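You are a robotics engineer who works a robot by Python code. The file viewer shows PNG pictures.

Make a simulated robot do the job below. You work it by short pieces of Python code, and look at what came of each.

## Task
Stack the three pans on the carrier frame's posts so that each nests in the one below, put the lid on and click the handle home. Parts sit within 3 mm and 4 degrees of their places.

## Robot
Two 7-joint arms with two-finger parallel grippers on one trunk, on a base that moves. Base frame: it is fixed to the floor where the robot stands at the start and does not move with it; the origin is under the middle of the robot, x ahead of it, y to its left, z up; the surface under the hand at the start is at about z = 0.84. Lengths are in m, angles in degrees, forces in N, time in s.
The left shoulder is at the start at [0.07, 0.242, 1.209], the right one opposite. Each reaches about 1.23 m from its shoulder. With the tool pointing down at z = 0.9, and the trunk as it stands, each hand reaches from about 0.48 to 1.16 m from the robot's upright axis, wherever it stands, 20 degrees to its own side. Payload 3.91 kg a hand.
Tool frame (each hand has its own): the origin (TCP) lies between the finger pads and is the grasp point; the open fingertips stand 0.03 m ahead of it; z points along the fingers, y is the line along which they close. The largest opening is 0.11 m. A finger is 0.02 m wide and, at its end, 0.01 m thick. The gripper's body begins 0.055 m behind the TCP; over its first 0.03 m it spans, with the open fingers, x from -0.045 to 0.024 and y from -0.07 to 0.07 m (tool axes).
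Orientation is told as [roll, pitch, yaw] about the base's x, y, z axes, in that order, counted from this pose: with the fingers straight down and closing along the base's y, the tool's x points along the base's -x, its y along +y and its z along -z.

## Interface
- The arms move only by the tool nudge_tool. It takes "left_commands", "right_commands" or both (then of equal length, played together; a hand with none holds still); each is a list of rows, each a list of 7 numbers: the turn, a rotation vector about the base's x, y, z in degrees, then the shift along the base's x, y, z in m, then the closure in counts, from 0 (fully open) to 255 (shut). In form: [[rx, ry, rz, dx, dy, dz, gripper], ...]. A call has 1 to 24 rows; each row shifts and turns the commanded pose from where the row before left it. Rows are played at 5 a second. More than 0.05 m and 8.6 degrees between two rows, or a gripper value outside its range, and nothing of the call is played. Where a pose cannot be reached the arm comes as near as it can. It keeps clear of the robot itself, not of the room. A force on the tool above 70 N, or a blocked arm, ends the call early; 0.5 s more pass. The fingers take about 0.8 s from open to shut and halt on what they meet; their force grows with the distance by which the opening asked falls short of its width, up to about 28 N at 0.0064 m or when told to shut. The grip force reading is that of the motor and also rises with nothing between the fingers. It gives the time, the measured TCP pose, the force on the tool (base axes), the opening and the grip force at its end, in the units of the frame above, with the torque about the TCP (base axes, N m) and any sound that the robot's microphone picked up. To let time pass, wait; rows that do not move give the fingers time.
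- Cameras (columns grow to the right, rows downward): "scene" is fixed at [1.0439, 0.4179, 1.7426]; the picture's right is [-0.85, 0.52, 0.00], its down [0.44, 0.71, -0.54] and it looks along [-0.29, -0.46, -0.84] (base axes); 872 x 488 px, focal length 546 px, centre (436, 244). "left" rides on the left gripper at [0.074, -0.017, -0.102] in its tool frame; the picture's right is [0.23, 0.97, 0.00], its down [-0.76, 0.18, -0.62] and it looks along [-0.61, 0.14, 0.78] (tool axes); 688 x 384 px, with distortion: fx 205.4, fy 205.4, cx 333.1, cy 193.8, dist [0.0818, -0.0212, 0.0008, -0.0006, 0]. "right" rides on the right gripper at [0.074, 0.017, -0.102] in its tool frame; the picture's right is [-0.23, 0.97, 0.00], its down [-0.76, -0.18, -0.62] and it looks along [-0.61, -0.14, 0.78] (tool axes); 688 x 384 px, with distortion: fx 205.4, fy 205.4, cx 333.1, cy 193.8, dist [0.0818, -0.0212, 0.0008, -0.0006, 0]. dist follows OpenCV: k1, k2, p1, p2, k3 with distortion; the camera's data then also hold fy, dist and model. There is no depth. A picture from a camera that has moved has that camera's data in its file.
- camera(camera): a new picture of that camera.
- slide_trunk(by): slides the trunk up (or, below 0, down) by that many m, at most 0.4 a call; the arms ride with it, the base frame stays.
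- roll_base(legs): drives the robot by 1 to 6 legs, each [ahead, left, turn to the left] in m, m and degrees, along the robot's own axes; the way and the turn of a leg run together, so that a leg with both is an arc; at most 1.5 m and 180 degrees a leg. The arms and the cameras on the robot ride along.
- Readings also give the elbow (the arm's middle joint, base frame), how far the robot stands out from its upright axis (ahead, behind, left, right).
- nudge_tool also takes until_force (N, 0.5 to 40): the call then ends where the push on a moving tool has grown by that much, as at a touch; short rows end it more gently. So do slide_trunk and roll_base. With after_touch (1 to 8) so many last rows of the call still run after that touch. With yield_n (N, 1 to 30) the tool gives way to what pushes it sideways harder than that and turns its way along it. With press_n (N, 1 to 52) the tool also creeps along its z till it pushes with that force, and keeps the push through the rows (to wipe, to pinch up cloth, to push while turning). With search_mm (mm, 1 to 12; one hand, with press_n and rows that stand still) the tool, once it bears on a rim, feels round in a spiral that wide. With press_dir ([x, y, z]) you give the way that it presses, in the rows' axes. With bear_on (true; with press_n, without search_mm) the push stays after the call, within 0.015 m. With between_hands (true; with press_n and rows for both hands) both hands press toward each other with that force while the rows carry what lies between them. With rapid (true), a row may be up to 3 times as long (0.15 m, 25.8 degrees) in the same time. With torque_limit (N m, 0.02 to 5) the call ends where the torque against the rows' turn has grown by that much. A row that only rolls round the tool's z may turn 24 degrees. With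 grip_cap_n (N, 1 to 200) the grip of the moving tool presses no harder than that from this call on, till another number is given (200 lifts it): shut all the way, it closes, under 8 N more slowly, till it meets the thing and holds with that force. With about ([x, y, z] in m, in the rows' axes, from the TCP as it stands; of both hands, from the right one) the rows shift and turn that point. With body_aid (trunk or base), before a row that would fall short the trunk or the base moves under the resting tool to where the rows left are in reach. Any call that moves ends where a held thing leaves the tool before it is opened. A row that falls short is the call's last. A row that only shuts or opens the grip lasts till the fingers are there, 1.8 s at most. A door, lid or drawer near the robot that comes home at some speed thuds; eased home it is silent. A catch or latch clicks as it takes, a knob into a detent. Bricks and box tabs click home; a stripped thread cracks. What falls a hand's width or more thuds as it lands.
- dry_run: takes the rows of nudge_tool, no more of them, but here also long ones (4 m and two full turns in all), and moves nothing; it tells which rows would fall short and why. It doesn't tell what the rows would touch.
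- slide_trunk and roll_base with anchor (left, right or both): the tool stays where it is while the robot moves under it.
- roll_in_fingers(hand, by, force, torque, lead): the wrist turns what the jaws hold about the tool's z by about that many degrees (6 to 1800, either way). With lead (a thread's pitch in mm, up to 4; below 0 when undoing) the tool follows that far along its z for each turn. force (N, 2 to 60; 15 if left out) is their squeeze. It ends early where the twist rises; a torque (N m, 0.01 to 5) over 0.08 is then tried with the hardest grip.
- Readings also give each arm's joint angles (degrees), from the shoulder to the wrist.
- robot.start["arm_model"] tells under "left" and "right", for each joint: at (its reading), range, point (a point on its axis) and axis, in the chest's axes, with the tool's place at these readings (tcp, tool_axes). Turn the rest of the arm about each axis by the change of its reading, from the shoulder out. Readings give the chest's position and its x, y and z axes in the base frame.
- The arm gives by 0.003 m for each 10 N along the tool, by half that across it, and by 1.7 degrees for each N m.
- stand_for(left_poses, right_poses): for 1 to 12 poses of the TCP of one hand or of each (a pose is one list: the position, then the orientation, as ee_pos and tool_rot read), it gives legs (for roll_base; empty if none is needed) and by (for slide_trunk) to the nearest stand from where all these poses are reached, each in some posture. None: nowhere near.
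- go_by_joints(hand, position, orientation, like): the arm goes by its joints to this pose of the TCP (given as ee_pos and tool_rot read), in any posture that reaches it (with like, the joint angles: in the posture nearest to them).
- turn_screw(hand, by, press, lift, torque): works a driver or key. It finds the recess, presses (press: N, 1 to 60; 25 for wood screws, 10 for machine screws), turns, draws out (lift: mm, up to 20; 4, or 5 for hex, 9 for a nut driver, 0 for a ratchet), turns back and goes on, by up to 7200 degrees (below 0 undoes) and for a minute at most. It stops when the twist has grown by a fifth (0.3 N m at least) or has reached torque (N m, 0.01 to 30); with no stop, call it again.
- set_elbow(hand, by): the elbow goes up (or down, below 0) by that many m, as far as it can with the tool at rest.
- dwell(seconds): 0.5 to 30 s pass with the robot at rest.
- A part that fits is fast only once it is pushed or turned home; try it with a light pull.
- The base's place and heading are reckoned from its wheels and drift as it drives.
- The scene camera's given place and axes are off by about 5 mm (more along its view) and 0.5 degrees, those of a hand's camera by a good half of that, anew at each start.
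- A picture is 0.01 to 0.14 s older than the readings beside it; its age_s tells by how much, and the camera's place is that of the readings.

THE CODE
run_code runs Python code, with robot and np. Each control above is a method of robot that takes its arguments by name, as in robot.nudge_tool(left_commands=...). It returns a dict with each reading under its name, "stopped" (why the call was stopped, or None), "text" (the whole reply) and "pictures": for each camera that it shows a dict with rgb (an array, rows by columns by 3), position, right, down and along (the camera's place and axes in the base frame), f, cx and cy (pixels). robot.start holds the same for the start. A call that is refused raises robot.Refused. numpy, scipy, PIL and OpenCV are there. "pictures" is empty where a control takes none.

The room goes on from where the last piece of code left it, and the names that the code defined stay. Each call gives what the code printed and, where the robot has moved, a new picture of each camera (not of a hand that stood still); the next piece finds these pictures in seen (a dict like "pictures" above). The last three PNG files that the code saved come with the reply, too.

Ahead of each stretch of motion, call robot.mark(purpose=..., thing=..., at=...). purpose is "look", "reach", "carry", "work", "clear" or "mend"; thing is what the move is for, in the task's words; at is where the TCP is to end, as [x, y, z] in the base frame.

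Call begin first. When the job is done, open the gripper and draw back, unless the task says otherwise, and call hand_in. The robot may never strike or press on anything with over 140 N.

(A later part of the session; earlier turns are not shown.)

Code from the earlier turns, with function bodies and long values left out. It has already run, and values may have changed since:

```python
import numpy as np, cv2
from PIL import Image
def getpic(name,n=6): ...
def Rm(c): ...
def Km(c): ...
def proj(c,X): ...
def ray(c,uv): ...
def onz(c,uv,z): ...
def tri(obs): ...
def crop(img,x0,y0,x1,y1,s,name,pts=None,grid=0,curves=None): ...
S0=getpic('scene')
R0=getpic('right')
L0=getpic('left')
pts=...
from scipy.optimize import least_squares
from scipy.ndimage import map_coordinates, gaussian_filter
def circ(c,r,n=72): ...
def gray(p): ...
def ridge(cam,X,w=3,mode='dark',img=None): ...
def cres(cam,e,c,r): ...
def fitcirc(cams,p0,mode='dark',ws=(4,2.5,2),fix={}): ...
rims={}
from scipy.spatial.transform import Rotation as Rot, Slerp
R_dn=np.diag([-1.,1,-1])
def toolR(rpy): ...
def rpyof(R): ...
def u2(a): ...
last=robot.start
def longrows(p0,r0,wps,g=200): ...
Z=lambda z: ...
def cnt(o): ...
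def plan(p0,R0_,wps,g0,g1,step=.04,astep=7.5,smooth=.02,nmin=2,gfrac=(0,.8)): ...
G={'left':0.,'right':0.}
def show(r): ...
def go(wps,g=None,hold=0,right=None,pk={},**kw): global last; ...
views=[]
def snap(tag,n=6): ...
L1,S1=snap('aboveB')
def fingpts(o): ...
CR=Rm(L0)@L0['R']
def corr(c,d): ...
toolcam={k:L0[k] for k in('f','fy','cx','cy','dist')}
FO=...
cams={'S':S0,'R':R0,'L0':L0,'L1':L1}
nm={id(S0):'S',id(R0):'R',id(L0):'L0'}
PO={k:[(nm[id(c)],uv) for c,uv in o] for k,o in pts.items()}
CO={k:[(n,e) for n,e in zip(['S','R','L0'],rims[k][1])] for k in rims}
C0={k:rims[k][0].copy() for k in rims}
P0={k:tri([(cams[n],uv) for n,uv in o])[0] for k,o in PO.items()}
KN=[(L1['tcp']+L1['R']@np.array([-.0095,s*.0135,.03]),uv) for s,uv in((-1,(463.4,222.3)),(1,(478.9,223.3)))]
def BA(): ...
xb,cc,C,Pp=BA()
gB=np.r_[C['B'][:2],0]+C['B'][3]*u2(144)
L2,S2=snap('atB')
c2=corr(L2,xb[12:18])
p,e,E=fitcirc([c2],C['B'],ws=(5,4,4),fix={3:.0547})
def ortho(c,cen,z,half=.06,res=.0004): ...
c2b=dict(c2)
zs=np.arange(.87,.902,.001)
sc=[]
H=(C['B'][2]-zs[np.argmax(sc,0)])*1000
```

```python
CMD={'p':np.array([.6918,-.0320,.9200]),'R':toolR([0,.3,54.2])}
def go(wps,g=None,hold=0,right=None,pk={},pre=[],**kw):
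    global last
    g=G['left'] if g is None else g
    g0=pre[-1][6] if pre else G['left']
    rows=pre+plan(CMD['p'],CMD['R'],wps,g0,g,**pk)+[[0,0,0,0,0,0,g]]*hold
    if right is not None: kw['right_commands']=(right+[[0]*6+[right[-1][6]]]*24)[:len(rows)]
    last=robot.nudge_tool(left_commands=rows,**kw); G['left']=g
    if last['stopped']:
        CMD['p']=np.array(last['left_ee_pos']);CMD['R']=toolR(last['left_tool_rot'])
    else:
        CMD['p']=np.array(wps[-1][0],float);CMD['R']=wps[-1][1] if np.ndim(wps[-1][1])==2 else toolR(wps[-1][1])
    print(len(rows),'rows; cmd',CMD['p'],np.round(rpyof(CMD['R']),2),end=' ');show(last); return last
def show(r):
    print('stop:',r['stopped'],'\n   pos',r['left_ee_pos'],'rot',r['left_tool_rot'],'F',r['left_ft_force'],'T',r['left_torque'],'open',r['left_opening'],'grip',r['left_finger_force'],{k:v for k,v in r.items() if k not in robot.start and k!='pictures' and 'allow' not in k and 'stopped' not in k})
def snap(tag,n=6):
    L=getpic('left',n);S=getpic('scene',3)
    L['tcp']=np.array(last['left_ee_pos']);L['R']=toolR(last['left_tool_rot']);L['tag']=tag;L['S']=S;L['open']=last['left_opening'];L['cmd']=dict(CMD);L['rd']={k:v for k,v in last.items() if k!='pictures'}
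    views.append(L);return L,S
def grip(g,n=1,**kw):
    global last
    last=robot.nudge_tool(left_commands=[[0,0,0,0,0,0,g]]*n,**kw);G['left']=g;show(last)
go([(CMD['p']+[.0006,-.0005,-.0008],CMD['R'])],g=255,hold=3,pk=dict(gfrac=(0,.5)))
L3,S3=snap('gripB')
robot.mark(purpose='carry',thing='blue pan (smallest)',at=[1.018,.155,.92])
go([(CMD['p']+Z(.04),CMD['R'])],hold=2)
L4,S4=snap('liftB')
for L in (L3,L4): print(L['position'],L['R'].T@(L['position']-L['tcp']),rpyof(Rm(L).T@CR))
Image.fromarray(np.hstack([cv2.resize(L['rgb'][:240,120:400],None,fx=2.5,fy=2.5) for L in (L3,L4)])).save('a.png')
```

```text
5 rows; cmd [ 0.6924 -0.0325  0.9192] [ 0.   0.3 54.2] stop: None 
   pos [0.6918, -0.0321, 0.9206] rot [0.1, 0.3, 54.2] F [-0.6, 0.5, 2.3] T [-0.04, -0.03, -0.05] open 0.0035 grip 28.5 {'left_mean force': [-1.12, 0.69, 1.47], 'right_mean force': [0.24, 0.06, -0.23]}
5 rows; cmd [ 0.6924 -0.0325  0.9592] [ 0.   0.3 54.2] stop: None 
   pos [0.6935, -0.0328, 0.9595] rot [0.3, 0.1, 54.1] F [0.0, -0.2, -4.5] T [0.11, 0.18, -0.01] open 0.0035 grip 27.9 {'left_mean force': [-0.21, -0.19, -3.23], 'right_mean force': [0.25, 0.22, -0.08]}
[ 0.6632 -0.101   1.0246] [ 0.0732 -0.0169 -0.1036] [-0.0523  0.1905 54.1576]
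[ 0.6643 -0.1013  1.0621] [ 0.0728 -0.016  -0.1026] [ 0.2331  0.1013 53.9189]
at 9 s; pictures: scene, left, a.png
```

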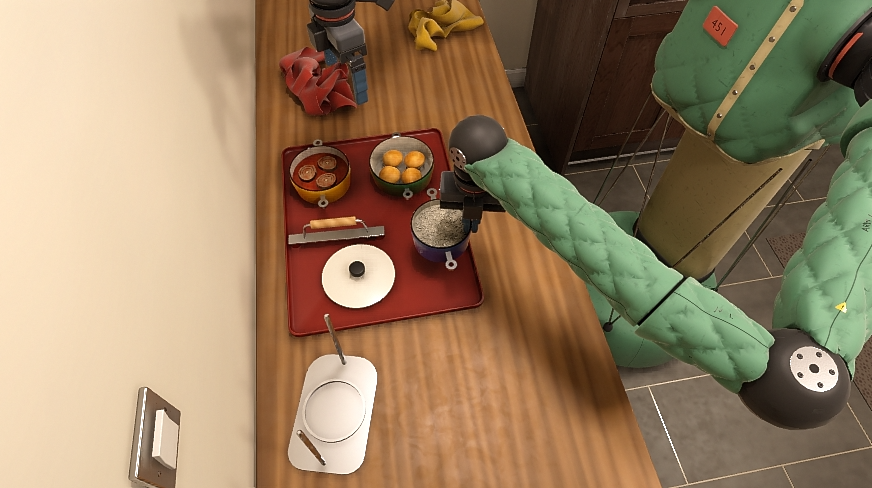

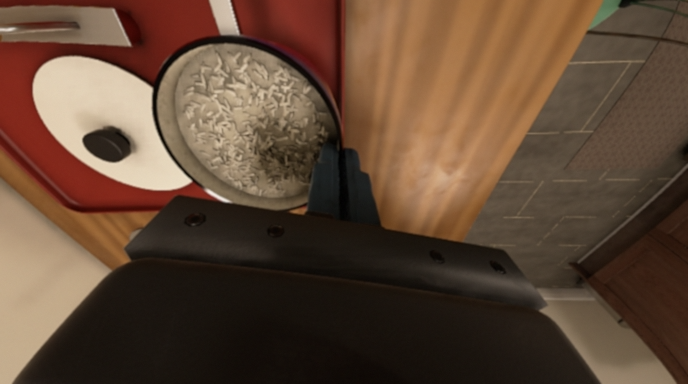

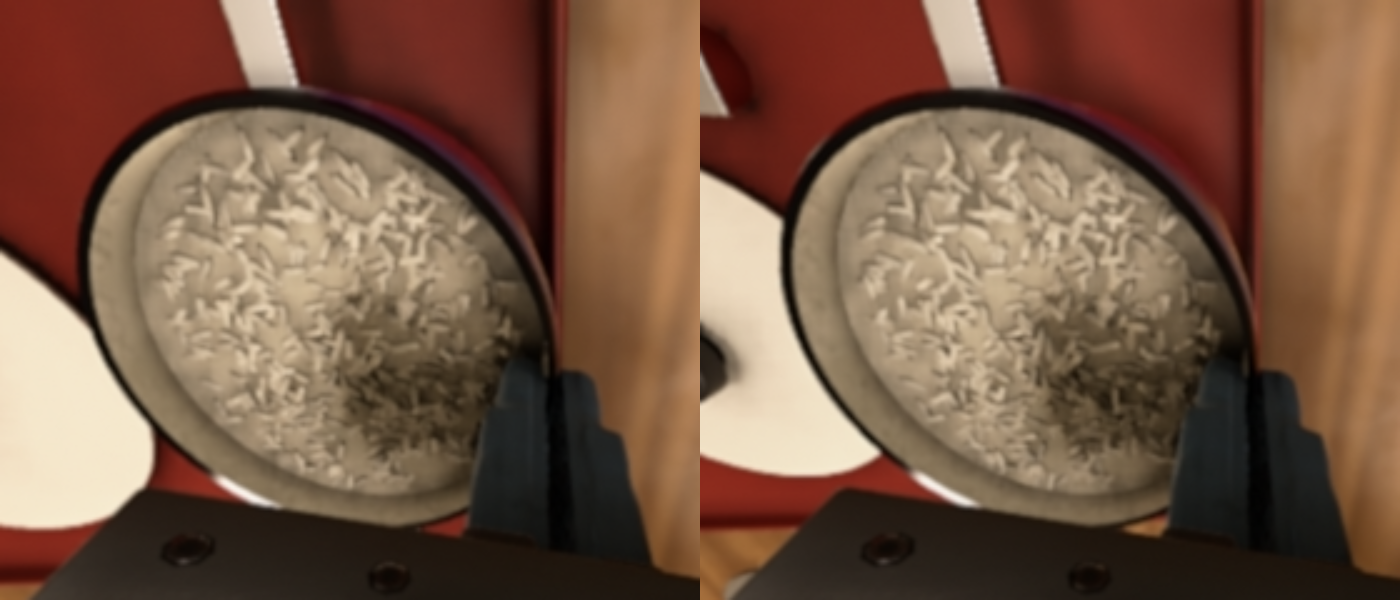

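```python
TC=corr(dict(toolcam,position=np.array([.0735,-.0168,-.1025])),xb[12:18])
def circ3(q,r,n=120):
    a=np.linspace(0,2*np.pi,n,endpoint=False)
    return q[:3]+Rot.from_rotvec([q[3],q[4],0]).apply(np.c_[r*np.cos(a),r*np.sin(a),np.zeros(n)])
def cres3(cam,e,q,r):
    Rq=Rot.from_rotvec([q[3],q[4],0]).as_matrix()
    c=dict(cam);c['position']=Rq.T@(cam['position']-q[:3]);c['right'],c['down'],c['along']=Rm(cam)@Rq
    return cres(c,e,np.zeros(3),r)
def free(uv):
    u,v=uv[:,0],uv[:,1]
    body=(v>196+(u-178)*.165-3)&(v>196-(u-178)*1.0-3)
    fing=(v>136)&(u>316-(v-140)*.2)&(u<380)
    return ~body&~fing
def inhand(L,q0,r,ws=(8,4,2.5),mode='fall'):
    c=dict(TC,f32=L['f32']);q=np.array(q0,float)
    for w in ws:
        e=ridge(c,circ3(q,r),w,mode);e=e[free(e)]
        s=least_squares(lambda q:cres3(c,e,q,r),q,loss='cauchy',f_scale=.4,x_scale=[.001]*3+[.01]*2);q=s.x
    return q,np.median(np.abs(s.fun)),e
rBi=.0537
for L in (L2,L3,L4):
    q,e,E=inhand(L,[0,-.055,.018,0,0],rBi);print(L['tag'],q[:3],np.degrees(q[3:]),e);L['q']=q
crop(L4['rgb'],120,0,400,240,4,'a.png',pts=proj(TC,circ3(q,rBi)))
Sc=cc['S']
b1=onz(Sc,(343.6,362.6),.843)[0]; b2=onz(Sc,(323,463),.843)[0]; print(b1,b2,np.linalg.norm(b1-b2))
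t1=onz(Sc,(326,316),1.027)[0];t2=onz(Sc,(298.6,432),1.027)[0];print(t1,t2)
for tcp,yaw in [((.9,.12,1.09),45),((.94,.16,1.09),37.4),((.94,.19,1.09),37.4),((.96,.19,1.10),37.4),((.98,.18,1.09),37.4),((1.018,.155,1.09),37.4),((1.018,.155,1.065),37.4)]:
    X=(np.array([b1,t1,b2,t2])-tcp)@toolR([0,0,yaw]);uv=proj(TC,X);print(tcp,np.round(uv).astype(int).tolist(),free(uv))
```

```text
atB [ 0.0011 -0.0565  0.0192] [ 0.1399 -0.2139] 0.08898019587262684
gripB [-0.0008 -0.0545  0.0192] [ 0.0208 -0.1641] 0.0852157758970559
liftB [-0.0009 -0.0546  0.0198] [-0.4919 -0.2172] 0.08910273801884976
[1.0013 0.0438 0.843 ] [1.1023 0.1747 0.843 ] 0.16535798079541406
[1.0005 0.0421 1.027 ] [1.1014 0.1724 1.027 ]
(0.9, 0.12, 1.09) [[249, 78], [175, 120], [263, 173], [223, 249]] [ True  True  True False]
(0.94, 0.16, 1.09) [[245, 44], [152, 59], [273, 155], [236, 228]] [ True  True  True False]
(0.94, 0.19, 1.09) [[224, 20], [96, 11], [260, 144], [212, 214]] [ True  True  True False]
(0.96, 0.19, 1.1) [[236, 6], [123, -17], [268, 135], [227, 199]] [ True  True  True  True]
(0.98, 0.18, 1.09) [[250, 1], [144, -32], [279, 134], [243, 202]] [ True  True  True  True]
(1.018, 0.155, 1.09) [[288, -4], [228, -44], [305, 132], [285, 198]] [ True  True  True  True]
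(1.018, 0.155, 1.065) [[284, -6], [205, -58], [303, 138], [280, 215]] [ True  True  True False]
at 9 s; pictures: a.png
```

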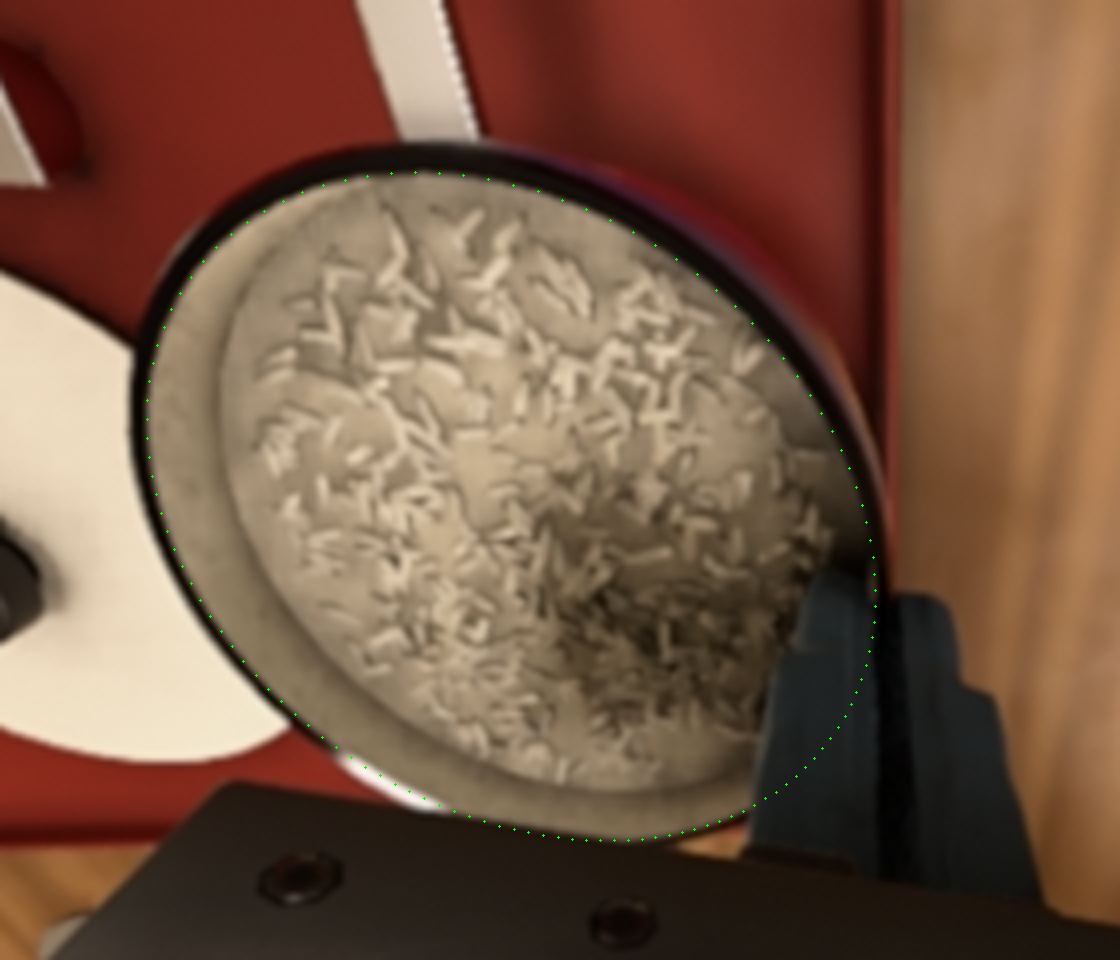

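```python
go([((.76,.05,1.07),[0,0,48]),((.925,.165,1.09),[0,0,37.4])],pk=dict(step=.035,smooth=.04),hold=2)
L5,S5=snap('standoff')
print(L5['position'],L5['R'].T@(L5['position']-L5['tcp']),rpyof(Rm(L5).T@CR))
q,e,E=inhand(L5,L4['q'],rBi);print(q[:3],np.degrees(q[3:]),e);L5['q']=q
c5=corr(L5,xb[12:18])
crop(L5['rgb'],60,0,320,160,5,'a.png',pts=proj(c5,[b1,t1]),grid=10)
crop(S5['rgb'],280,300,440,480,6,'b.png',grid=10)
```

```text
15 rows; cmd [0.925 0.165 1.09 ] [ 0.   0.  37.4] stop: None 
   pos [0.9265, 0.167, 1.0938] rot [-0.1, -0.3, 37.4] F [-0.9, -0.3, -3.9] T [0.11, 0.16, 0.0] open 0.0035 grip 28.0 {'left_mean force': [0.44, -0.19, -3.11], 'right_mean force': [-0.05, -0.54, 0.2]}
[0.877  0.1092 1.1943] [ 0.0739 -0.016  -0.1009] [-0.0832 -0.1956 37.2079]
[-0.0009 -0.0545  0.0198] [-0.3959 -0.1075] 0.0945029350040098
at 12 s; pictures: scene, left, a.png, b.png
```

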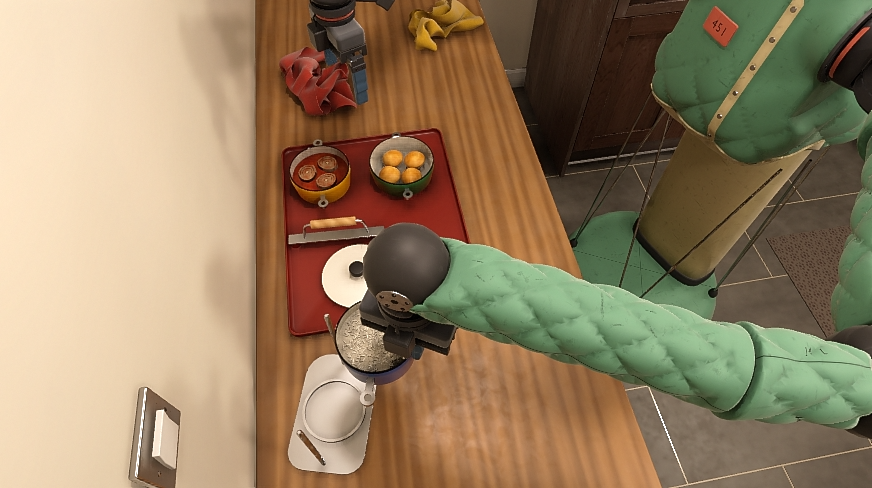

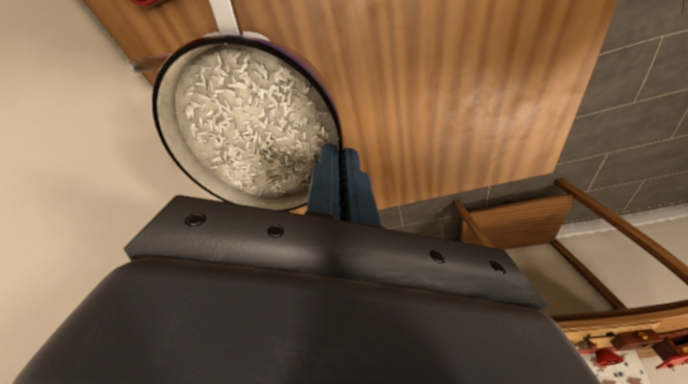

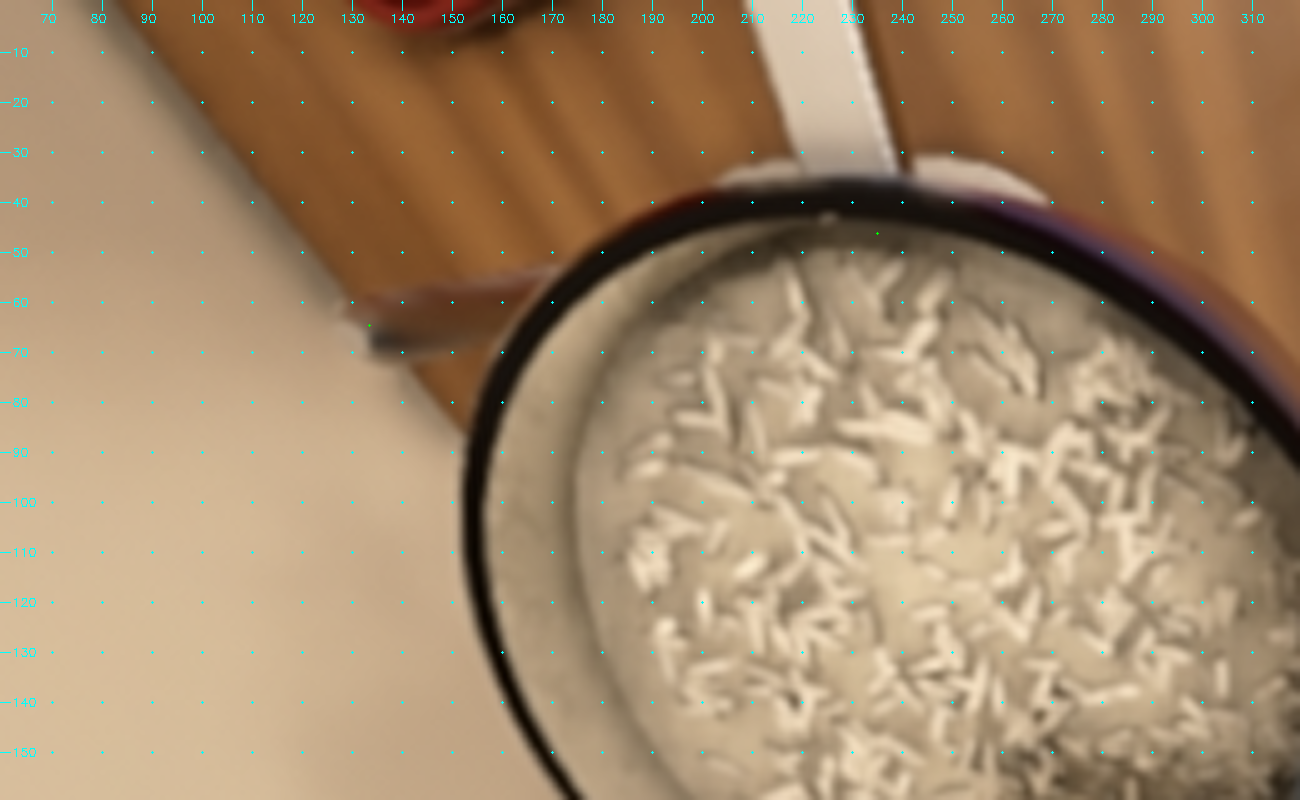

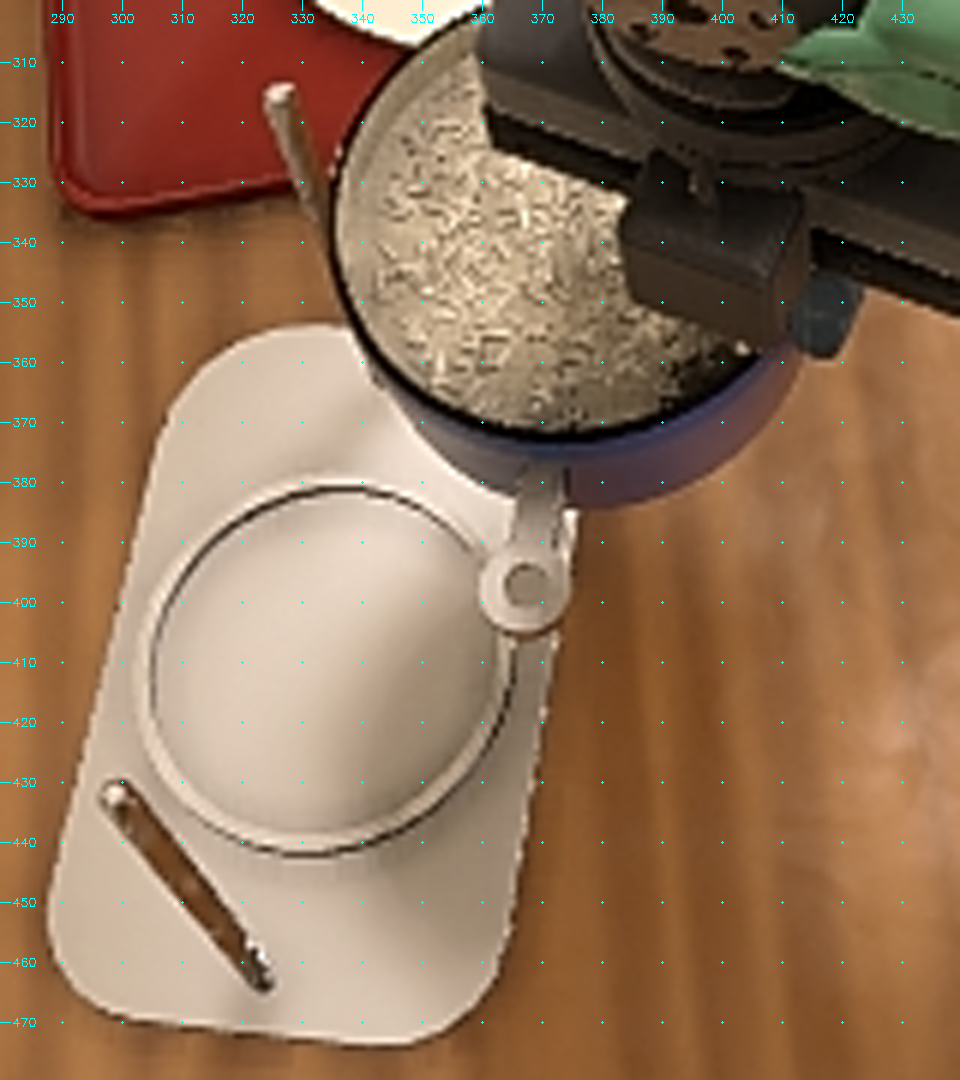

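```python
import time
class FG:
    def __init__(s): s.v={};s.f={}
    def var(s,k,x,sig=None):
        s.v[k]=np.array(x,float).ravel()
        if sig is not None:
            x0=s.v[k].copy(); s.f['pri_'+k]=([k],lambda x,x0=x0,sig=np.array(sig):(x-x0)/sig,False)
    def add(s,name,ks,fn,rob=True): s.f[name]=(ks,fn,rob)
    def solve(s,it=12):
        idx={};n=0
        for k in s.v: idx[k]=np.arange(n,n+len(s.v[k]));n+=len(s.v[k])
        for _ in range(it):
            Hh=np.eye(n)*1e-2;b=np.zeros(n)
            for name,(ks,fn,rob) in s.f.items():
                a=[s.v[k] for k in ks];r=np.ravel(fn(*a))
                if len(r)==0: continue
                J=[]
                for j,k in enumerate(ks):
                    for m in range(len(a[j])):
                        aa=list(a);aa[j]=a[j].copy();aa[j][m]+=1e-6;J.append((np.ravel(fn(*aa))-r)/1e-6)
                J=np.array(J).T;w=1/(1+(r/(1.5 if rob is True else rob))**2) if rob else np.ones(len(r))
                ii=np.concatenate([idx[k] for k in ks]);Hh[np.ix_(ii,ii)]+=J.T@(J*w[:,None]);b[ii]+=J.T@(w*r)
            d=-np.linalg.solve(Hh,b)
            for k in s.v: s.v[k]=s.v[k]+d[idx[k]]
            if np.abs(d).max()<2e-5:break
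        s.cov=np.linalg.inv(Hh);s.idx=idx
    def sd(s,k): return np.sqrt(np.diag(s.cov)[s.idx[k]])
    def res(s,name): ks,fn,_=s.f[name];return np.ravel(fn(*[s.v[k] for k in ks]))
    def ev(s,ks,fn):
        a=[s.v[k] for k in ks];r=np.ravel(fn(*a));J=[]
        for j,k in enumerate(ks):
            for m in range(len(a[j])):
                aa=list(a);aa[j]=a[j].copy();aa[j][m]+=1e-6;J.append((np.ravel(fn(*aa))-r)/1e-6)
        J=np.array(J).T;ii=np.concatenate([s.idx[k] for k in ks]);return r,np.sqrt(np.diag(J@s.cov[np.ix_(ii,ii)]@J.T))
def Rm(c): return np.array([c['right'],c['down'],c['along']],float)
def rv(v): return cv2.Rodrigues(np.array(v,float))[0]
def into(c,p,R):  # camera expressed in frame (p,R)
    o=dict(c);o['position']=R.T@(c['position']-p);o['right'],o['down'],o['along']=Rm(c)@R;return o
def outof(c,p,R):
    o=dict(c);o['position']=R@c['position']+p;o['right'],o['down'],o['along']=Rm(c)@R.T;return o
allL=[L0,L1,L2,L4,L5]
u_,_,v_=np.linalg.svd(np.mean([Rm(L)@L['R'] for L in allL],0));CR=u_@v_
toolcam.update(position=np.array([.0737,-.0168,-.1018]),right=CR[0],down=CR[1],along=CR[2])
fg=FG()
fg.var('S',np.zeros(6),[.005,.005,.008]+[.008]*3);fg.var('H',np.zeros(6),[.003]*3+[.005]*3);fg.var('Rc',np.zeros(6),[.003]*3+[.005]*3)
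fg.v['S']=xb[:6].copy();fg.v['H']=xb[12:18].copy()
fg.var('fing',[0,0],.001)
for i,((a,b,o),uv) in enumerate(FO): fg.add(f'fing{i}',['H','fing'],lambda H,f,a=a,b=b,o=o,uv=uv:(proj(corr(toolcam,H),[a*(.01+f[0]),b*(o/2+f[1]),.03])[0]-uv)/1.5)
CAM={'S':(['S'],lambda S:corr(S0,S)),'R':(['Rc'],lambda x:corr(R0,x)),'T':(['H'],lambda H:corr(toolcam,H))}
POSE={};VW={}
def addview(n,L):
    R2=Rm(L).T@CR;Rb=Rot.from_matrix([R2,L['R']]).mean().as_matrix()
    pb=(L['position']-Rb@toolcam['position']+L['tcp'])/2
    fg.var(n,np.zeros(6),[.0006]*3+[.0015]*3);VW[n]=L
    POSE[n]=lambda x:(pb+x[:3],rv(x[3:])@Rb)
    CAM[n]=(['H',n],lambda H,x:outof(corr(toolcam,H),*POSE[n](x)))
def cam(n,img=None):
    ks,f=CAM[n];c=dict(f(*[fg.v[k] for k in ks]))
    if img is None: img={'S':S0,'R':R0}.get(n) or VW.get(n)
    if img is not None: c['f32']=img['f32'];c['rgb']=img['rgb']
    return c
OBJ={}
def static(n,p,yaw): fg.var(n,np.r_[p,np.radians(yaw)],[.05]*3+[.5]);OBJ[n]=([n],lambda x:(x[:3],rv([0,0,x[3]])))
def held(n,var,view):
    def f(x,h):
        p,R=POSE[view](h);return p+R@x[:3],R@rv([x[3],x[4],0])@R_dn@rv([0,0,x[5]])
    OBJ[n]=([var,view],f)
def obj(n): ks,f=OBJ[n];return f(*[fg.v[k] for k in ks])
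def factor(name,cn,on,extra,fn,rob=True):
    (k1,f1),(k2,f2)=CAM[cn],OBJ[on];ks=list(dict.fromkeys(k1+k2+extra))
    def F(*a):
        d=dict(zip(ks,a));c=into(f1(*[d[k] for k in k1]),*f2(*[d[k] for k in k2]));return fn(c,*[d[k] for k in extra])
    fg.add(name,ks,F,rob)
fg.var('bias',[0,0],[.4,.3]);fg.var('sp',[.0826],.001)
def obs_circle(cn,on,dim,img=None,w=2.5,mode='fall',mask=None,sig=.8,n=90):
    c=into(cam(cn,img),*obj(on));e=ridge(c,circ([0,0,0],fg.v[dim][0],n),w,mode)
    if cn[0]=='L': e=e[free(e)]
    if mask is not None: e=e[mask(e)]
    bi=0 if cn=='S' else 1
    factor(f'circ_{cn}_{on}',cn,on,[dim,'bias'],lambda c,d,b:(cres(c,e,np.zeros(3),d[0])+b[bi])/sig,rob=.5)
    return e
def obs_pt(tag,cn,on,extra,fn,uv,sig=.5): factor(f'pt_{tag}_{cn}_{on}',cn,on,extra,lambda c,*a:(proj(c,fn(*a))[0]-np.array(uv))/sig)
def obs_lug(cn,on,dim,s,uv,sig=.5): obs_pt(f'lug{s}',cn,on,[dim,'sp'],lambda d,sp:[s*sp[0],0,-d[1]],uv,sig)
for n,L in zip(['L0','L1','L2','L4','L5'],allL): addview(n,L)
for k in 'BYG': static(k,C[k][:3],69);fg.var('d'+k,[C[k][3]-.001,.013],.003)
static('lid',C['lid'][:3],0);fg.var('dlid',[.069],.003)
for k,(on,s) in {'Yl_far':('Y',-1),'Yl_near':('Y',1),'G_far':('G',-1),'G_near':('G',1),'B_far':('B',-1),'B_near':('B',1)}.items():
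    for cn,uv in PO[k]: obs_lug(cn,on,'d'+on,s,uv,.6)
static('bar',[.897,-.194,.858],-25);fg.var('dbar',[.093,.011],.003)
PO['bar_c1']+=[('L2',(59.5,5))]
for k,(a,b) in {'bar_c1':(-1,-1),'bar_c2':(-1,1),'bar_c3':(1,-1),'bar_c4':(1,1)}.items():
    for cn,uv in PO[k]: obs_pt(k,cn,'bar',['dbar'],lambda d,a=a,b=b:[a*d[0],b*d[1],0],uv,.7 if cn in'SR' else 1.5)
fg.var('hB',np.r_[L5['q'],np.radians(15)],[.01]*3+[.1]*3)
held('B4','hB','L4');held('B5','hB','L5')
def mS5(e): return (e[:,0]<357)|((e[:,1]>360)&(e[:,0]<398))
def mS4(e): return (e[:,0]<438)|(e[:,1]>236)
def circles():
    for k in 'BYG':
        for cn in ('S','R','L0'): obs_circle(cn,k,'d'+k)
    for cn in ('L1','L2'): obs_circle(cn,'B','dB',w=4)
    for cn in ('S','R','L1','L2','L4'): obs_circle(cn,'lid','dlid',w=4)
    obs_circle('L4','B4','dB',w=4);obs_circle('L5','B5','dB',w=4)
    obs_circle('S','B4','dB',S4,mask=mS4);obs_circle('S','B5','dB',S5,mask=mS5)
obs_lug('S','B5','dB',1,(367,397.3),.3)
t=time.time();circles();fg.solve();circles();fg.solve();print(time.time()-t)
for k in fg.v: print(k,fg.v[k],fg.sd(k))
print({k:round(float(np.median(np.abs(fg.res(k)))),2) for k in fg.f if k[:3]!='pri'})
def panpts(on,dim):
    p,R=obj(on);d=fg.v[dim];sp=fg.v['sp'][0]
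    X=np.vstack([circ([0,0,0],d[0])]+[circ([s*sp,0,-d[1]],r,16) for s in(-1,1) for r in(.005,.0105)]+[np.array([[s*x,y,-d[1]] for s in(-1,1) for x in np.arange(d[0]+.003,.074,.002) for y in(-.0045,.0045)])])
    return p+X@R.T
crop(S5['rgb'],320,300,420,410,10,'a.png',pts=proj(cam('S'),panpts('B5','dB')),grid=10)
crop(S4['rgb'],400,175,490,280,10,'b.png',pts=proj(cam('S'),panpts('B4','dB')),grid=10)
crop(L5['rgb'],120,0,280,90,8,'c.png',pts=proj(cam('L5'),panpts('B5','dB')),grid=10)
```

```text
4.320619106292725
S [-0.003  -0.0022 -0.0081 -0.0008 -0.0025  0.0018] [0.0021 0.0023 0.0026 0.0023 0.0021 0.0021]
H [-0.0033  0.0022  0.0015  0.0019  0.0008  0.003 ] [0.0005 0.0006 0.0013 0.0018 0.002  0.0021]
Rc [ 0.0007  0.0002 -0.0012  0.0016  0.0029  0.0015] [0.0014 0.0013 0.0014 0.0026 0.0023 0.0022]
fing [-0.0005  0.0006] [0.0004 0.0005]
bias [0.0092 0.1051] [0.1103 0.1457]
sp [0.0829] [0.0003]
L0 [ 0.0001 -0.      0.0005 -0.0014 -0.001  -0.0002] [0.0005 0.0005 0.0005 0.0012 0.0014 0.0012]
L1 [-0.0003  0.0003 -0.0005 -0.0004  0.0007 -0.0009] [0.0004 0.0004 0.0004 0.0014 0.0012 0.0011]
L2 [ 0.0003 -0.0002 -0.0001  0.0006  0.0009  0.0014] [0.0004 0.0004 0.0004 0.0014 0.0011 0.0011]
L4 [ 0.0002  0.0001  0.0001 -0.0002 -0.     -0.    ] [0.0004 0.0004 0.0004 0.0014 0.0012 0.0013]
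L5 [-0.0003 -0.0002  0.      0.0001  0.     -0.0001] [0.0005 0.0005 0.0006 0.0015 0.0015 0.0015]
B [ 0.7368 -0.0658  0.9018  1.2052] [0.0006 0.0007 0.0013 0.0063]
dB [0.053  0.0132] [0.0003 0.0007]
Y [ 0.8609 -0.3382  0.8958  1.2004] [0.001  0.0011 0.0016 0.0072]
dY [0.0583 0.0131] [0.0004 0.0008]
G [ 0.7048 -0.2717  0.8923  1.2074] [0.0008 0.001  0.0015 0.0046]
dG [0.065  0.0129] [0.0003 0.0008]
lid [ 0.9011 -0.0963  0.8495  0.    ] [0.0008 0.0008 0.0014 0.4994]
dlid [0.0692] [0.0003]
bar [ 0.8976 -0.1942  0.8588 -0.4352] [0.001  0.001  0.0015 0.0056]
dbar [0.0934 0.0108] [0.0005 0.0003]
hB [-0.0002 -0.0541  0.0201 -0.0057 -0.0053  0.2829] [0.0007 0.0004 0.0013 0.0041 0.0048 0.0065]
{'fing0': 0.06, 'fing1': 0.16, 'fing2': 0.21, 'fing3': 0.28, 'fing4': 0.21, 'fing5': 0.34, 'fing6': 0.41, 'pt_lug-1_S_Y': 0.25, 'pt_lug-1_R_Y': 0.18, 'pt_lug1_S_Y': 0.3, 'pt_lug1_R_Y': 0.43, 'pt_lug1_L0_Y': 0.12, 'pt_lug-1_S_G': 0.5, 'pt_lug-1_R_G': 0.42, 'pt_lug1_S_G': 0.32, 'pt_lug1_R_G': 0.28, 'pt_lug1_L0_G': 0.21, 'pt_lug-1_S_B': 0.21, 'pt_lug-1_L0_B': 0.53, 'pt_lug1_S_B': 0.26, 'pt_lug1_R_B': 1.46, 'pt_bar_c1_S_bar': 0.21, 'pt_bar_c1_R_bar': 0.5, 'pt_bar_c1_L0_bar': 0.07, 'pt_bar_c1_L1_bar': 0.23, 'pt_bar_c1_L2_bar': 0.1, 'pt_bar_c2_S_bar': 0.04, 'pt_bar_c2_R_bar': 0.24, 'pt_bar_c2_L0_bar': 0.38, 'pt_bar_c2_L1_bar': 0.26, 'pt_bar_c2_L2_bar': 0.45, 'pt_bar_c3_S_bar': 0.47, 'pt_bar_c3_R_bar': 0.65, 'pt_bar_c4_S_bar': 0.24, 'pt_bar_c4_R_bar': 0.34, 'pt_lug1_S_B5': 0.11, 'circ_S_B': 0.13, 'circ_R_B': 0.12, 'circ_L0_B': 0.12, 'circ_S_Y': 0.14, 'circ_R_Y': 0.24, 'circ_L0_Y': 0.45, 'circ_S_G': 0.12, 'circ_R_G': 0.13, 'circ_L0_G': 0.15, 'circ_L1_B': 0.12, 'circ_L2_B': 0.11, 'circ_S_lid': 0.14, 'circ_R_lid': 0.14, 'circ_L1_lid': 0.12, 'circ_L2_lid': 0.11, 'circ_L4_lid': 0.12, 'circ_L4_B4': 0.12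, 'circ_L5_B5': 0.12, 'circ_S_B4': 0.11, 'circ_S_B5': 0.15}
at 12 s; pictures: a.png, b.png, c.png
```

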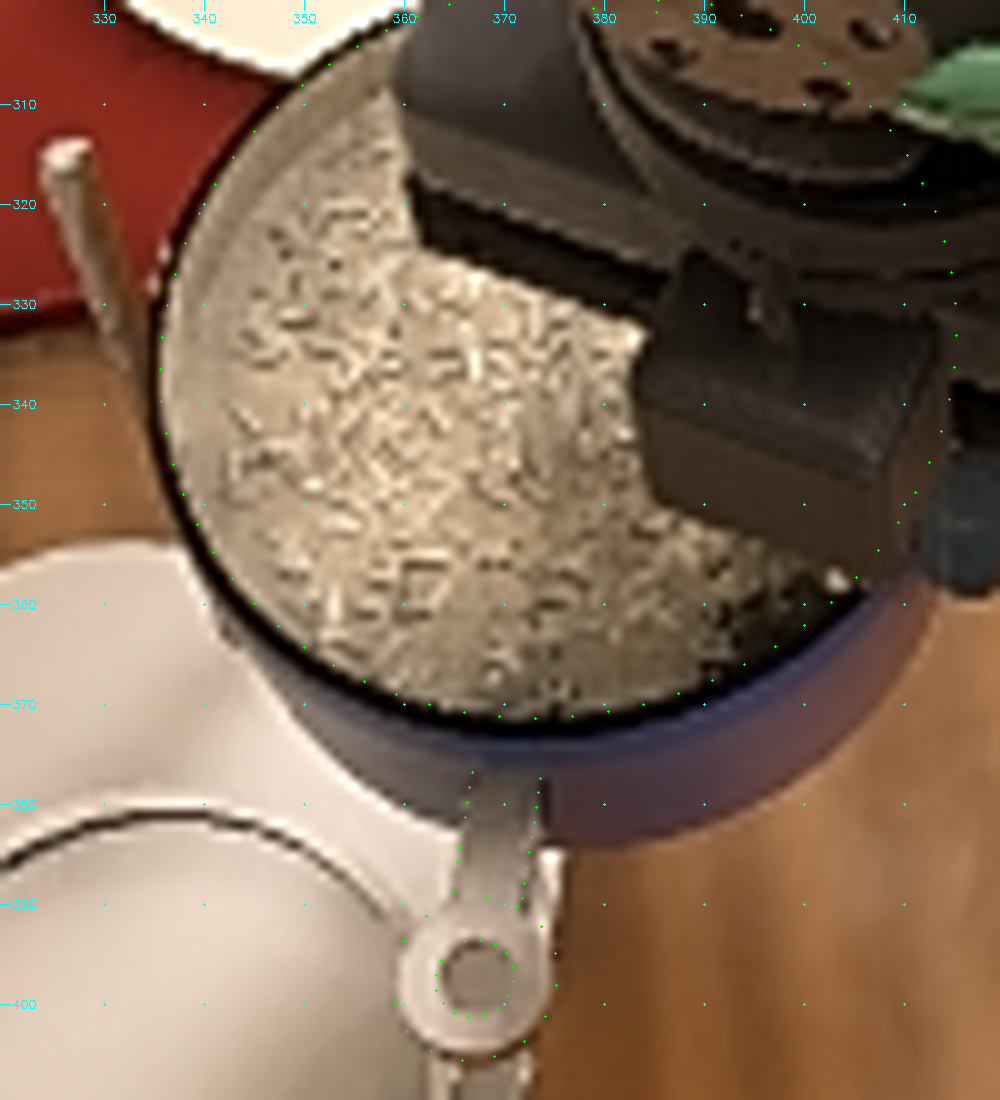

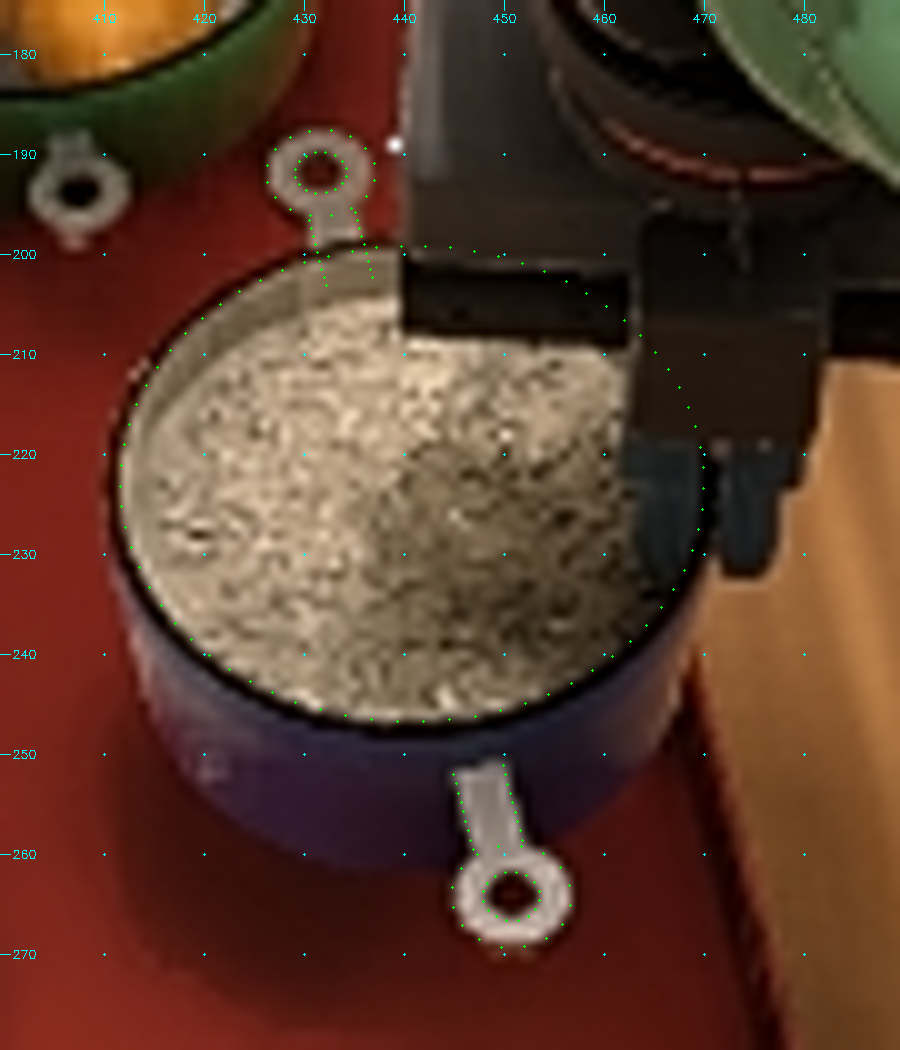

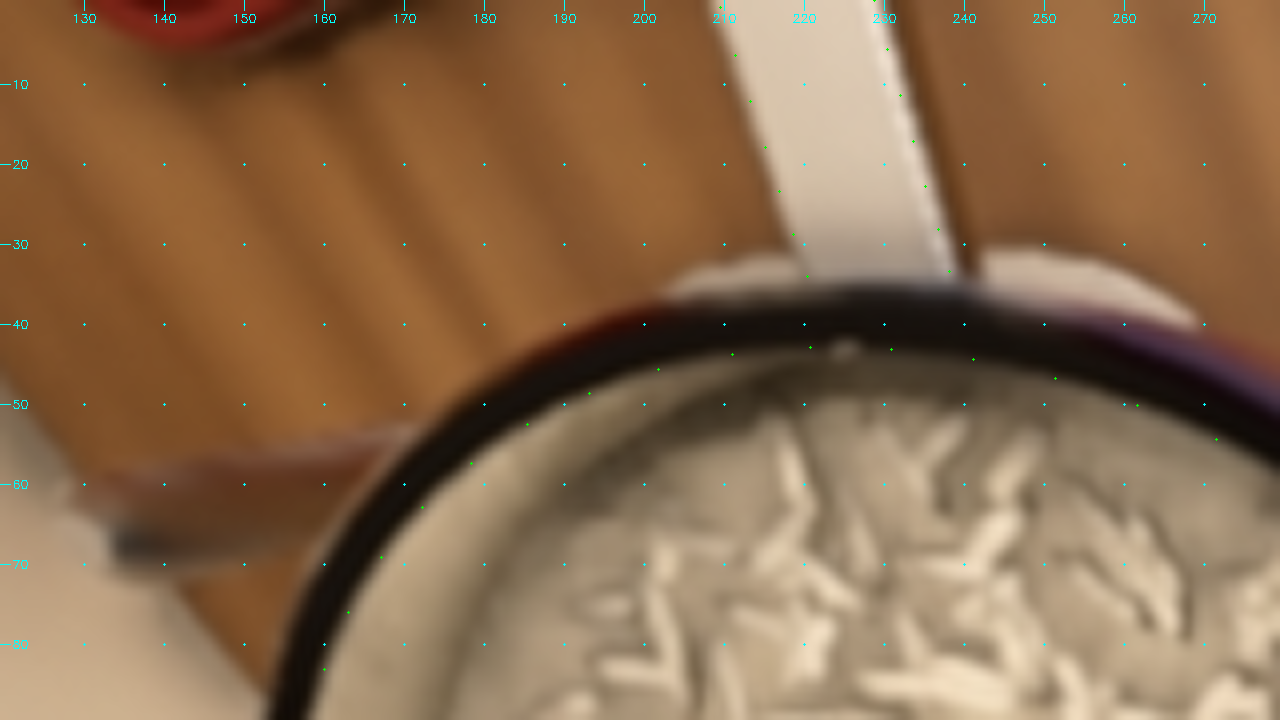

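```python
obs_lug('S','B4','dB',1,(450.8,263.9),.3);obs_lug('S','B4','dB',-1,(431.6,191.6),.3)
fg.var('neck',[.0047],.0005)
def obs_neck(cn,on,dim,s=-1,img=None,x0=.006,x1=.071):
    c=into(cam(cn,img),*obj(on));d=fg.v[dim];g=gray(c);E=[]
    for sy in(-1,1):
        for x in np.arange(d[0]+x0,x1,.001):
            ys=sy*np.linspace(.003,.0065,50);uv=proj(c,np.c_[np.full(50,s*x),ys,np.full(50,-d[1])])
            if uv[:,1].min()<1: continue
            v=map_coordinates(g,[uv[:,1],uv[:,0]],order=3,prefilter=False);i=np.argmin(np.gradient(v))
            if 1<i<48:E.append([*uv[i],sy])
    E=np.array(E)
    factor(f'neck_{cn}_{on}',cn,on,[dim,'neck'],lambda c,d,w:(onz(c,E[:,:2],-d[1])[:,1]-E[:,2]*w[0])/.0004);return E
obs_neck('L5','B5','dB');obs_neck('L4','B4','dB');obs_neck('L2','B','dB');obs_neck('L1','B','dB')
static('F',[1.051,.108,1.026],52.3);fg.var('dF',[.183],.005)
for cn,s,uv,sig in [('S',-1,(326.3,316),.3),('S',1,(298.8,432.2),.3),('L5',-1,(134.5,65),1.),('R',-1,(643.5,224),2.)]:
    obs_pt(f'top{s}',cn,'F',['sp'],lambda sp,s=s:[s*sp[0],0,0],uv,sig)
for cn,s,uv,sig in [('S',-1,(343.7,362.4),.4),('S',1,(323.1,463),.4),('R',-1,(536,155.8),1.)]:
    obs_pt(f'base{s}',cn,'F',['sp','dF'],lambda sp,d,s=s:[s*sp[0],0,-d[0]],uv,sig)
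fg.solve()
for k in ['S','H','sp','hB','F','dF','dB','neck','L5']: print(k,fg.v[k],fg.sd(k))
print({k:np.round(fg.res(k),2) for k in fg.f if k.endswith('_F') and k[:3]!='pri'})
def postsil(c,r=.0035,on='F'):
    p,R=obj(on);o=[]
    for s in(-1,1):
        t=p+R@[s*fg.v['sp'][0],0,0];v=t-c['position'];n=np.cross(v,[0,0,1]);n/=np.linalg.norm(n);m=np.cross(n,v);m/=np.linalg.norm(m)
        o+=[t+a*r*n-Z(z) for a in(-1,1) for z in np.linspace(0,fg.v['dF'][0],20)]+[t+r*(np.cos(a)*n+np.sin(a)*m) for a in np.linspace(0,np.pi,7)]
    return proj(c,o)
crop(S0['rgb'],310,305,360,370,14,'a.png',pts=postsil(cam('S')));crop(S0['rgb'],285,415,335,480,14,'b.png',pts=postsil(cam('S')))
Image.fromarray(np.hstack([np.array(Image.open(k+'.png')) for k in 'ab'])).save('b.png')
crop(L5['rgb'],115,40,185,85,14,'c.png',pts=postsil(cam('L5')))
crop(R0['rgb'],520,140,688,270,6,'a.png',pts=postsil(cam('R')))
print(obj('B5'),rpyof(obj('B5')[1]@R_dn),np.degrees(fg.v['F'][3]))
```

```text
S [-0.004  -0.0005 -0.0065 -0.0026 -0.0035  0.0017] [0.0017 0.0019 0.0023 0.0018 0.0017 0.0019]
H [-0.0033  0.0023  0.0015  0.0016  0.0007  0.0031] [0.0005 0.0005 0.0013 0.0017 0.0019 0.002 ]
sp [0.0827] [0.0003]
hB [-0.0001 -0.0541  0.0199 -0.0063 -0.0045  0.2816] [0.0007 0.0004 0.0012 0.0041 0.0042 0.0032]
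F [1.0514 0.1085 1.0271 0.9127] [0.0009 0.0009 0.0016 0.0034]
dF [0.1849] [0.0016]
dB [0.053  0.0131] [0.0002 0.0004]
neck [0.0049] [0.0001]
L5 [-0.0003 -0.0001  0.0001  0.0001 -0.     -0.    ] [0.0005 0.0005 0.0006 0.0015 0.0015 0.0014]
{'pt_top-1_S_F': array([ 0.02, -0.08]), 'pt_top1_S_F': array([-0.06,  0.63]), 'pt_top-1_L5_F': array([-0.16,  0.18]), 'pt_top-1_R_F': array([-0.22,  0.15]), 'pt_base-1_S_F': array([ 0.35, -0.04]), 'pt_base1_S_F': array([ 0.08, -0.96]), 'pt_base-1_R_F': array([-0.22, -0.02])}
(array([0.9589, 0.1243, 1.0735]), array([[ 0.595 , -0.8037, -0.004 ],
       [ 0.8037,  0.595 , -0.0093],
       [ 0.0099,  0.0023,  0.9999]])) [ 0.1339 -0.5648 53.4865] 52.293483186325545
at 12 s; pictures: b.png, c.png, a.png
```

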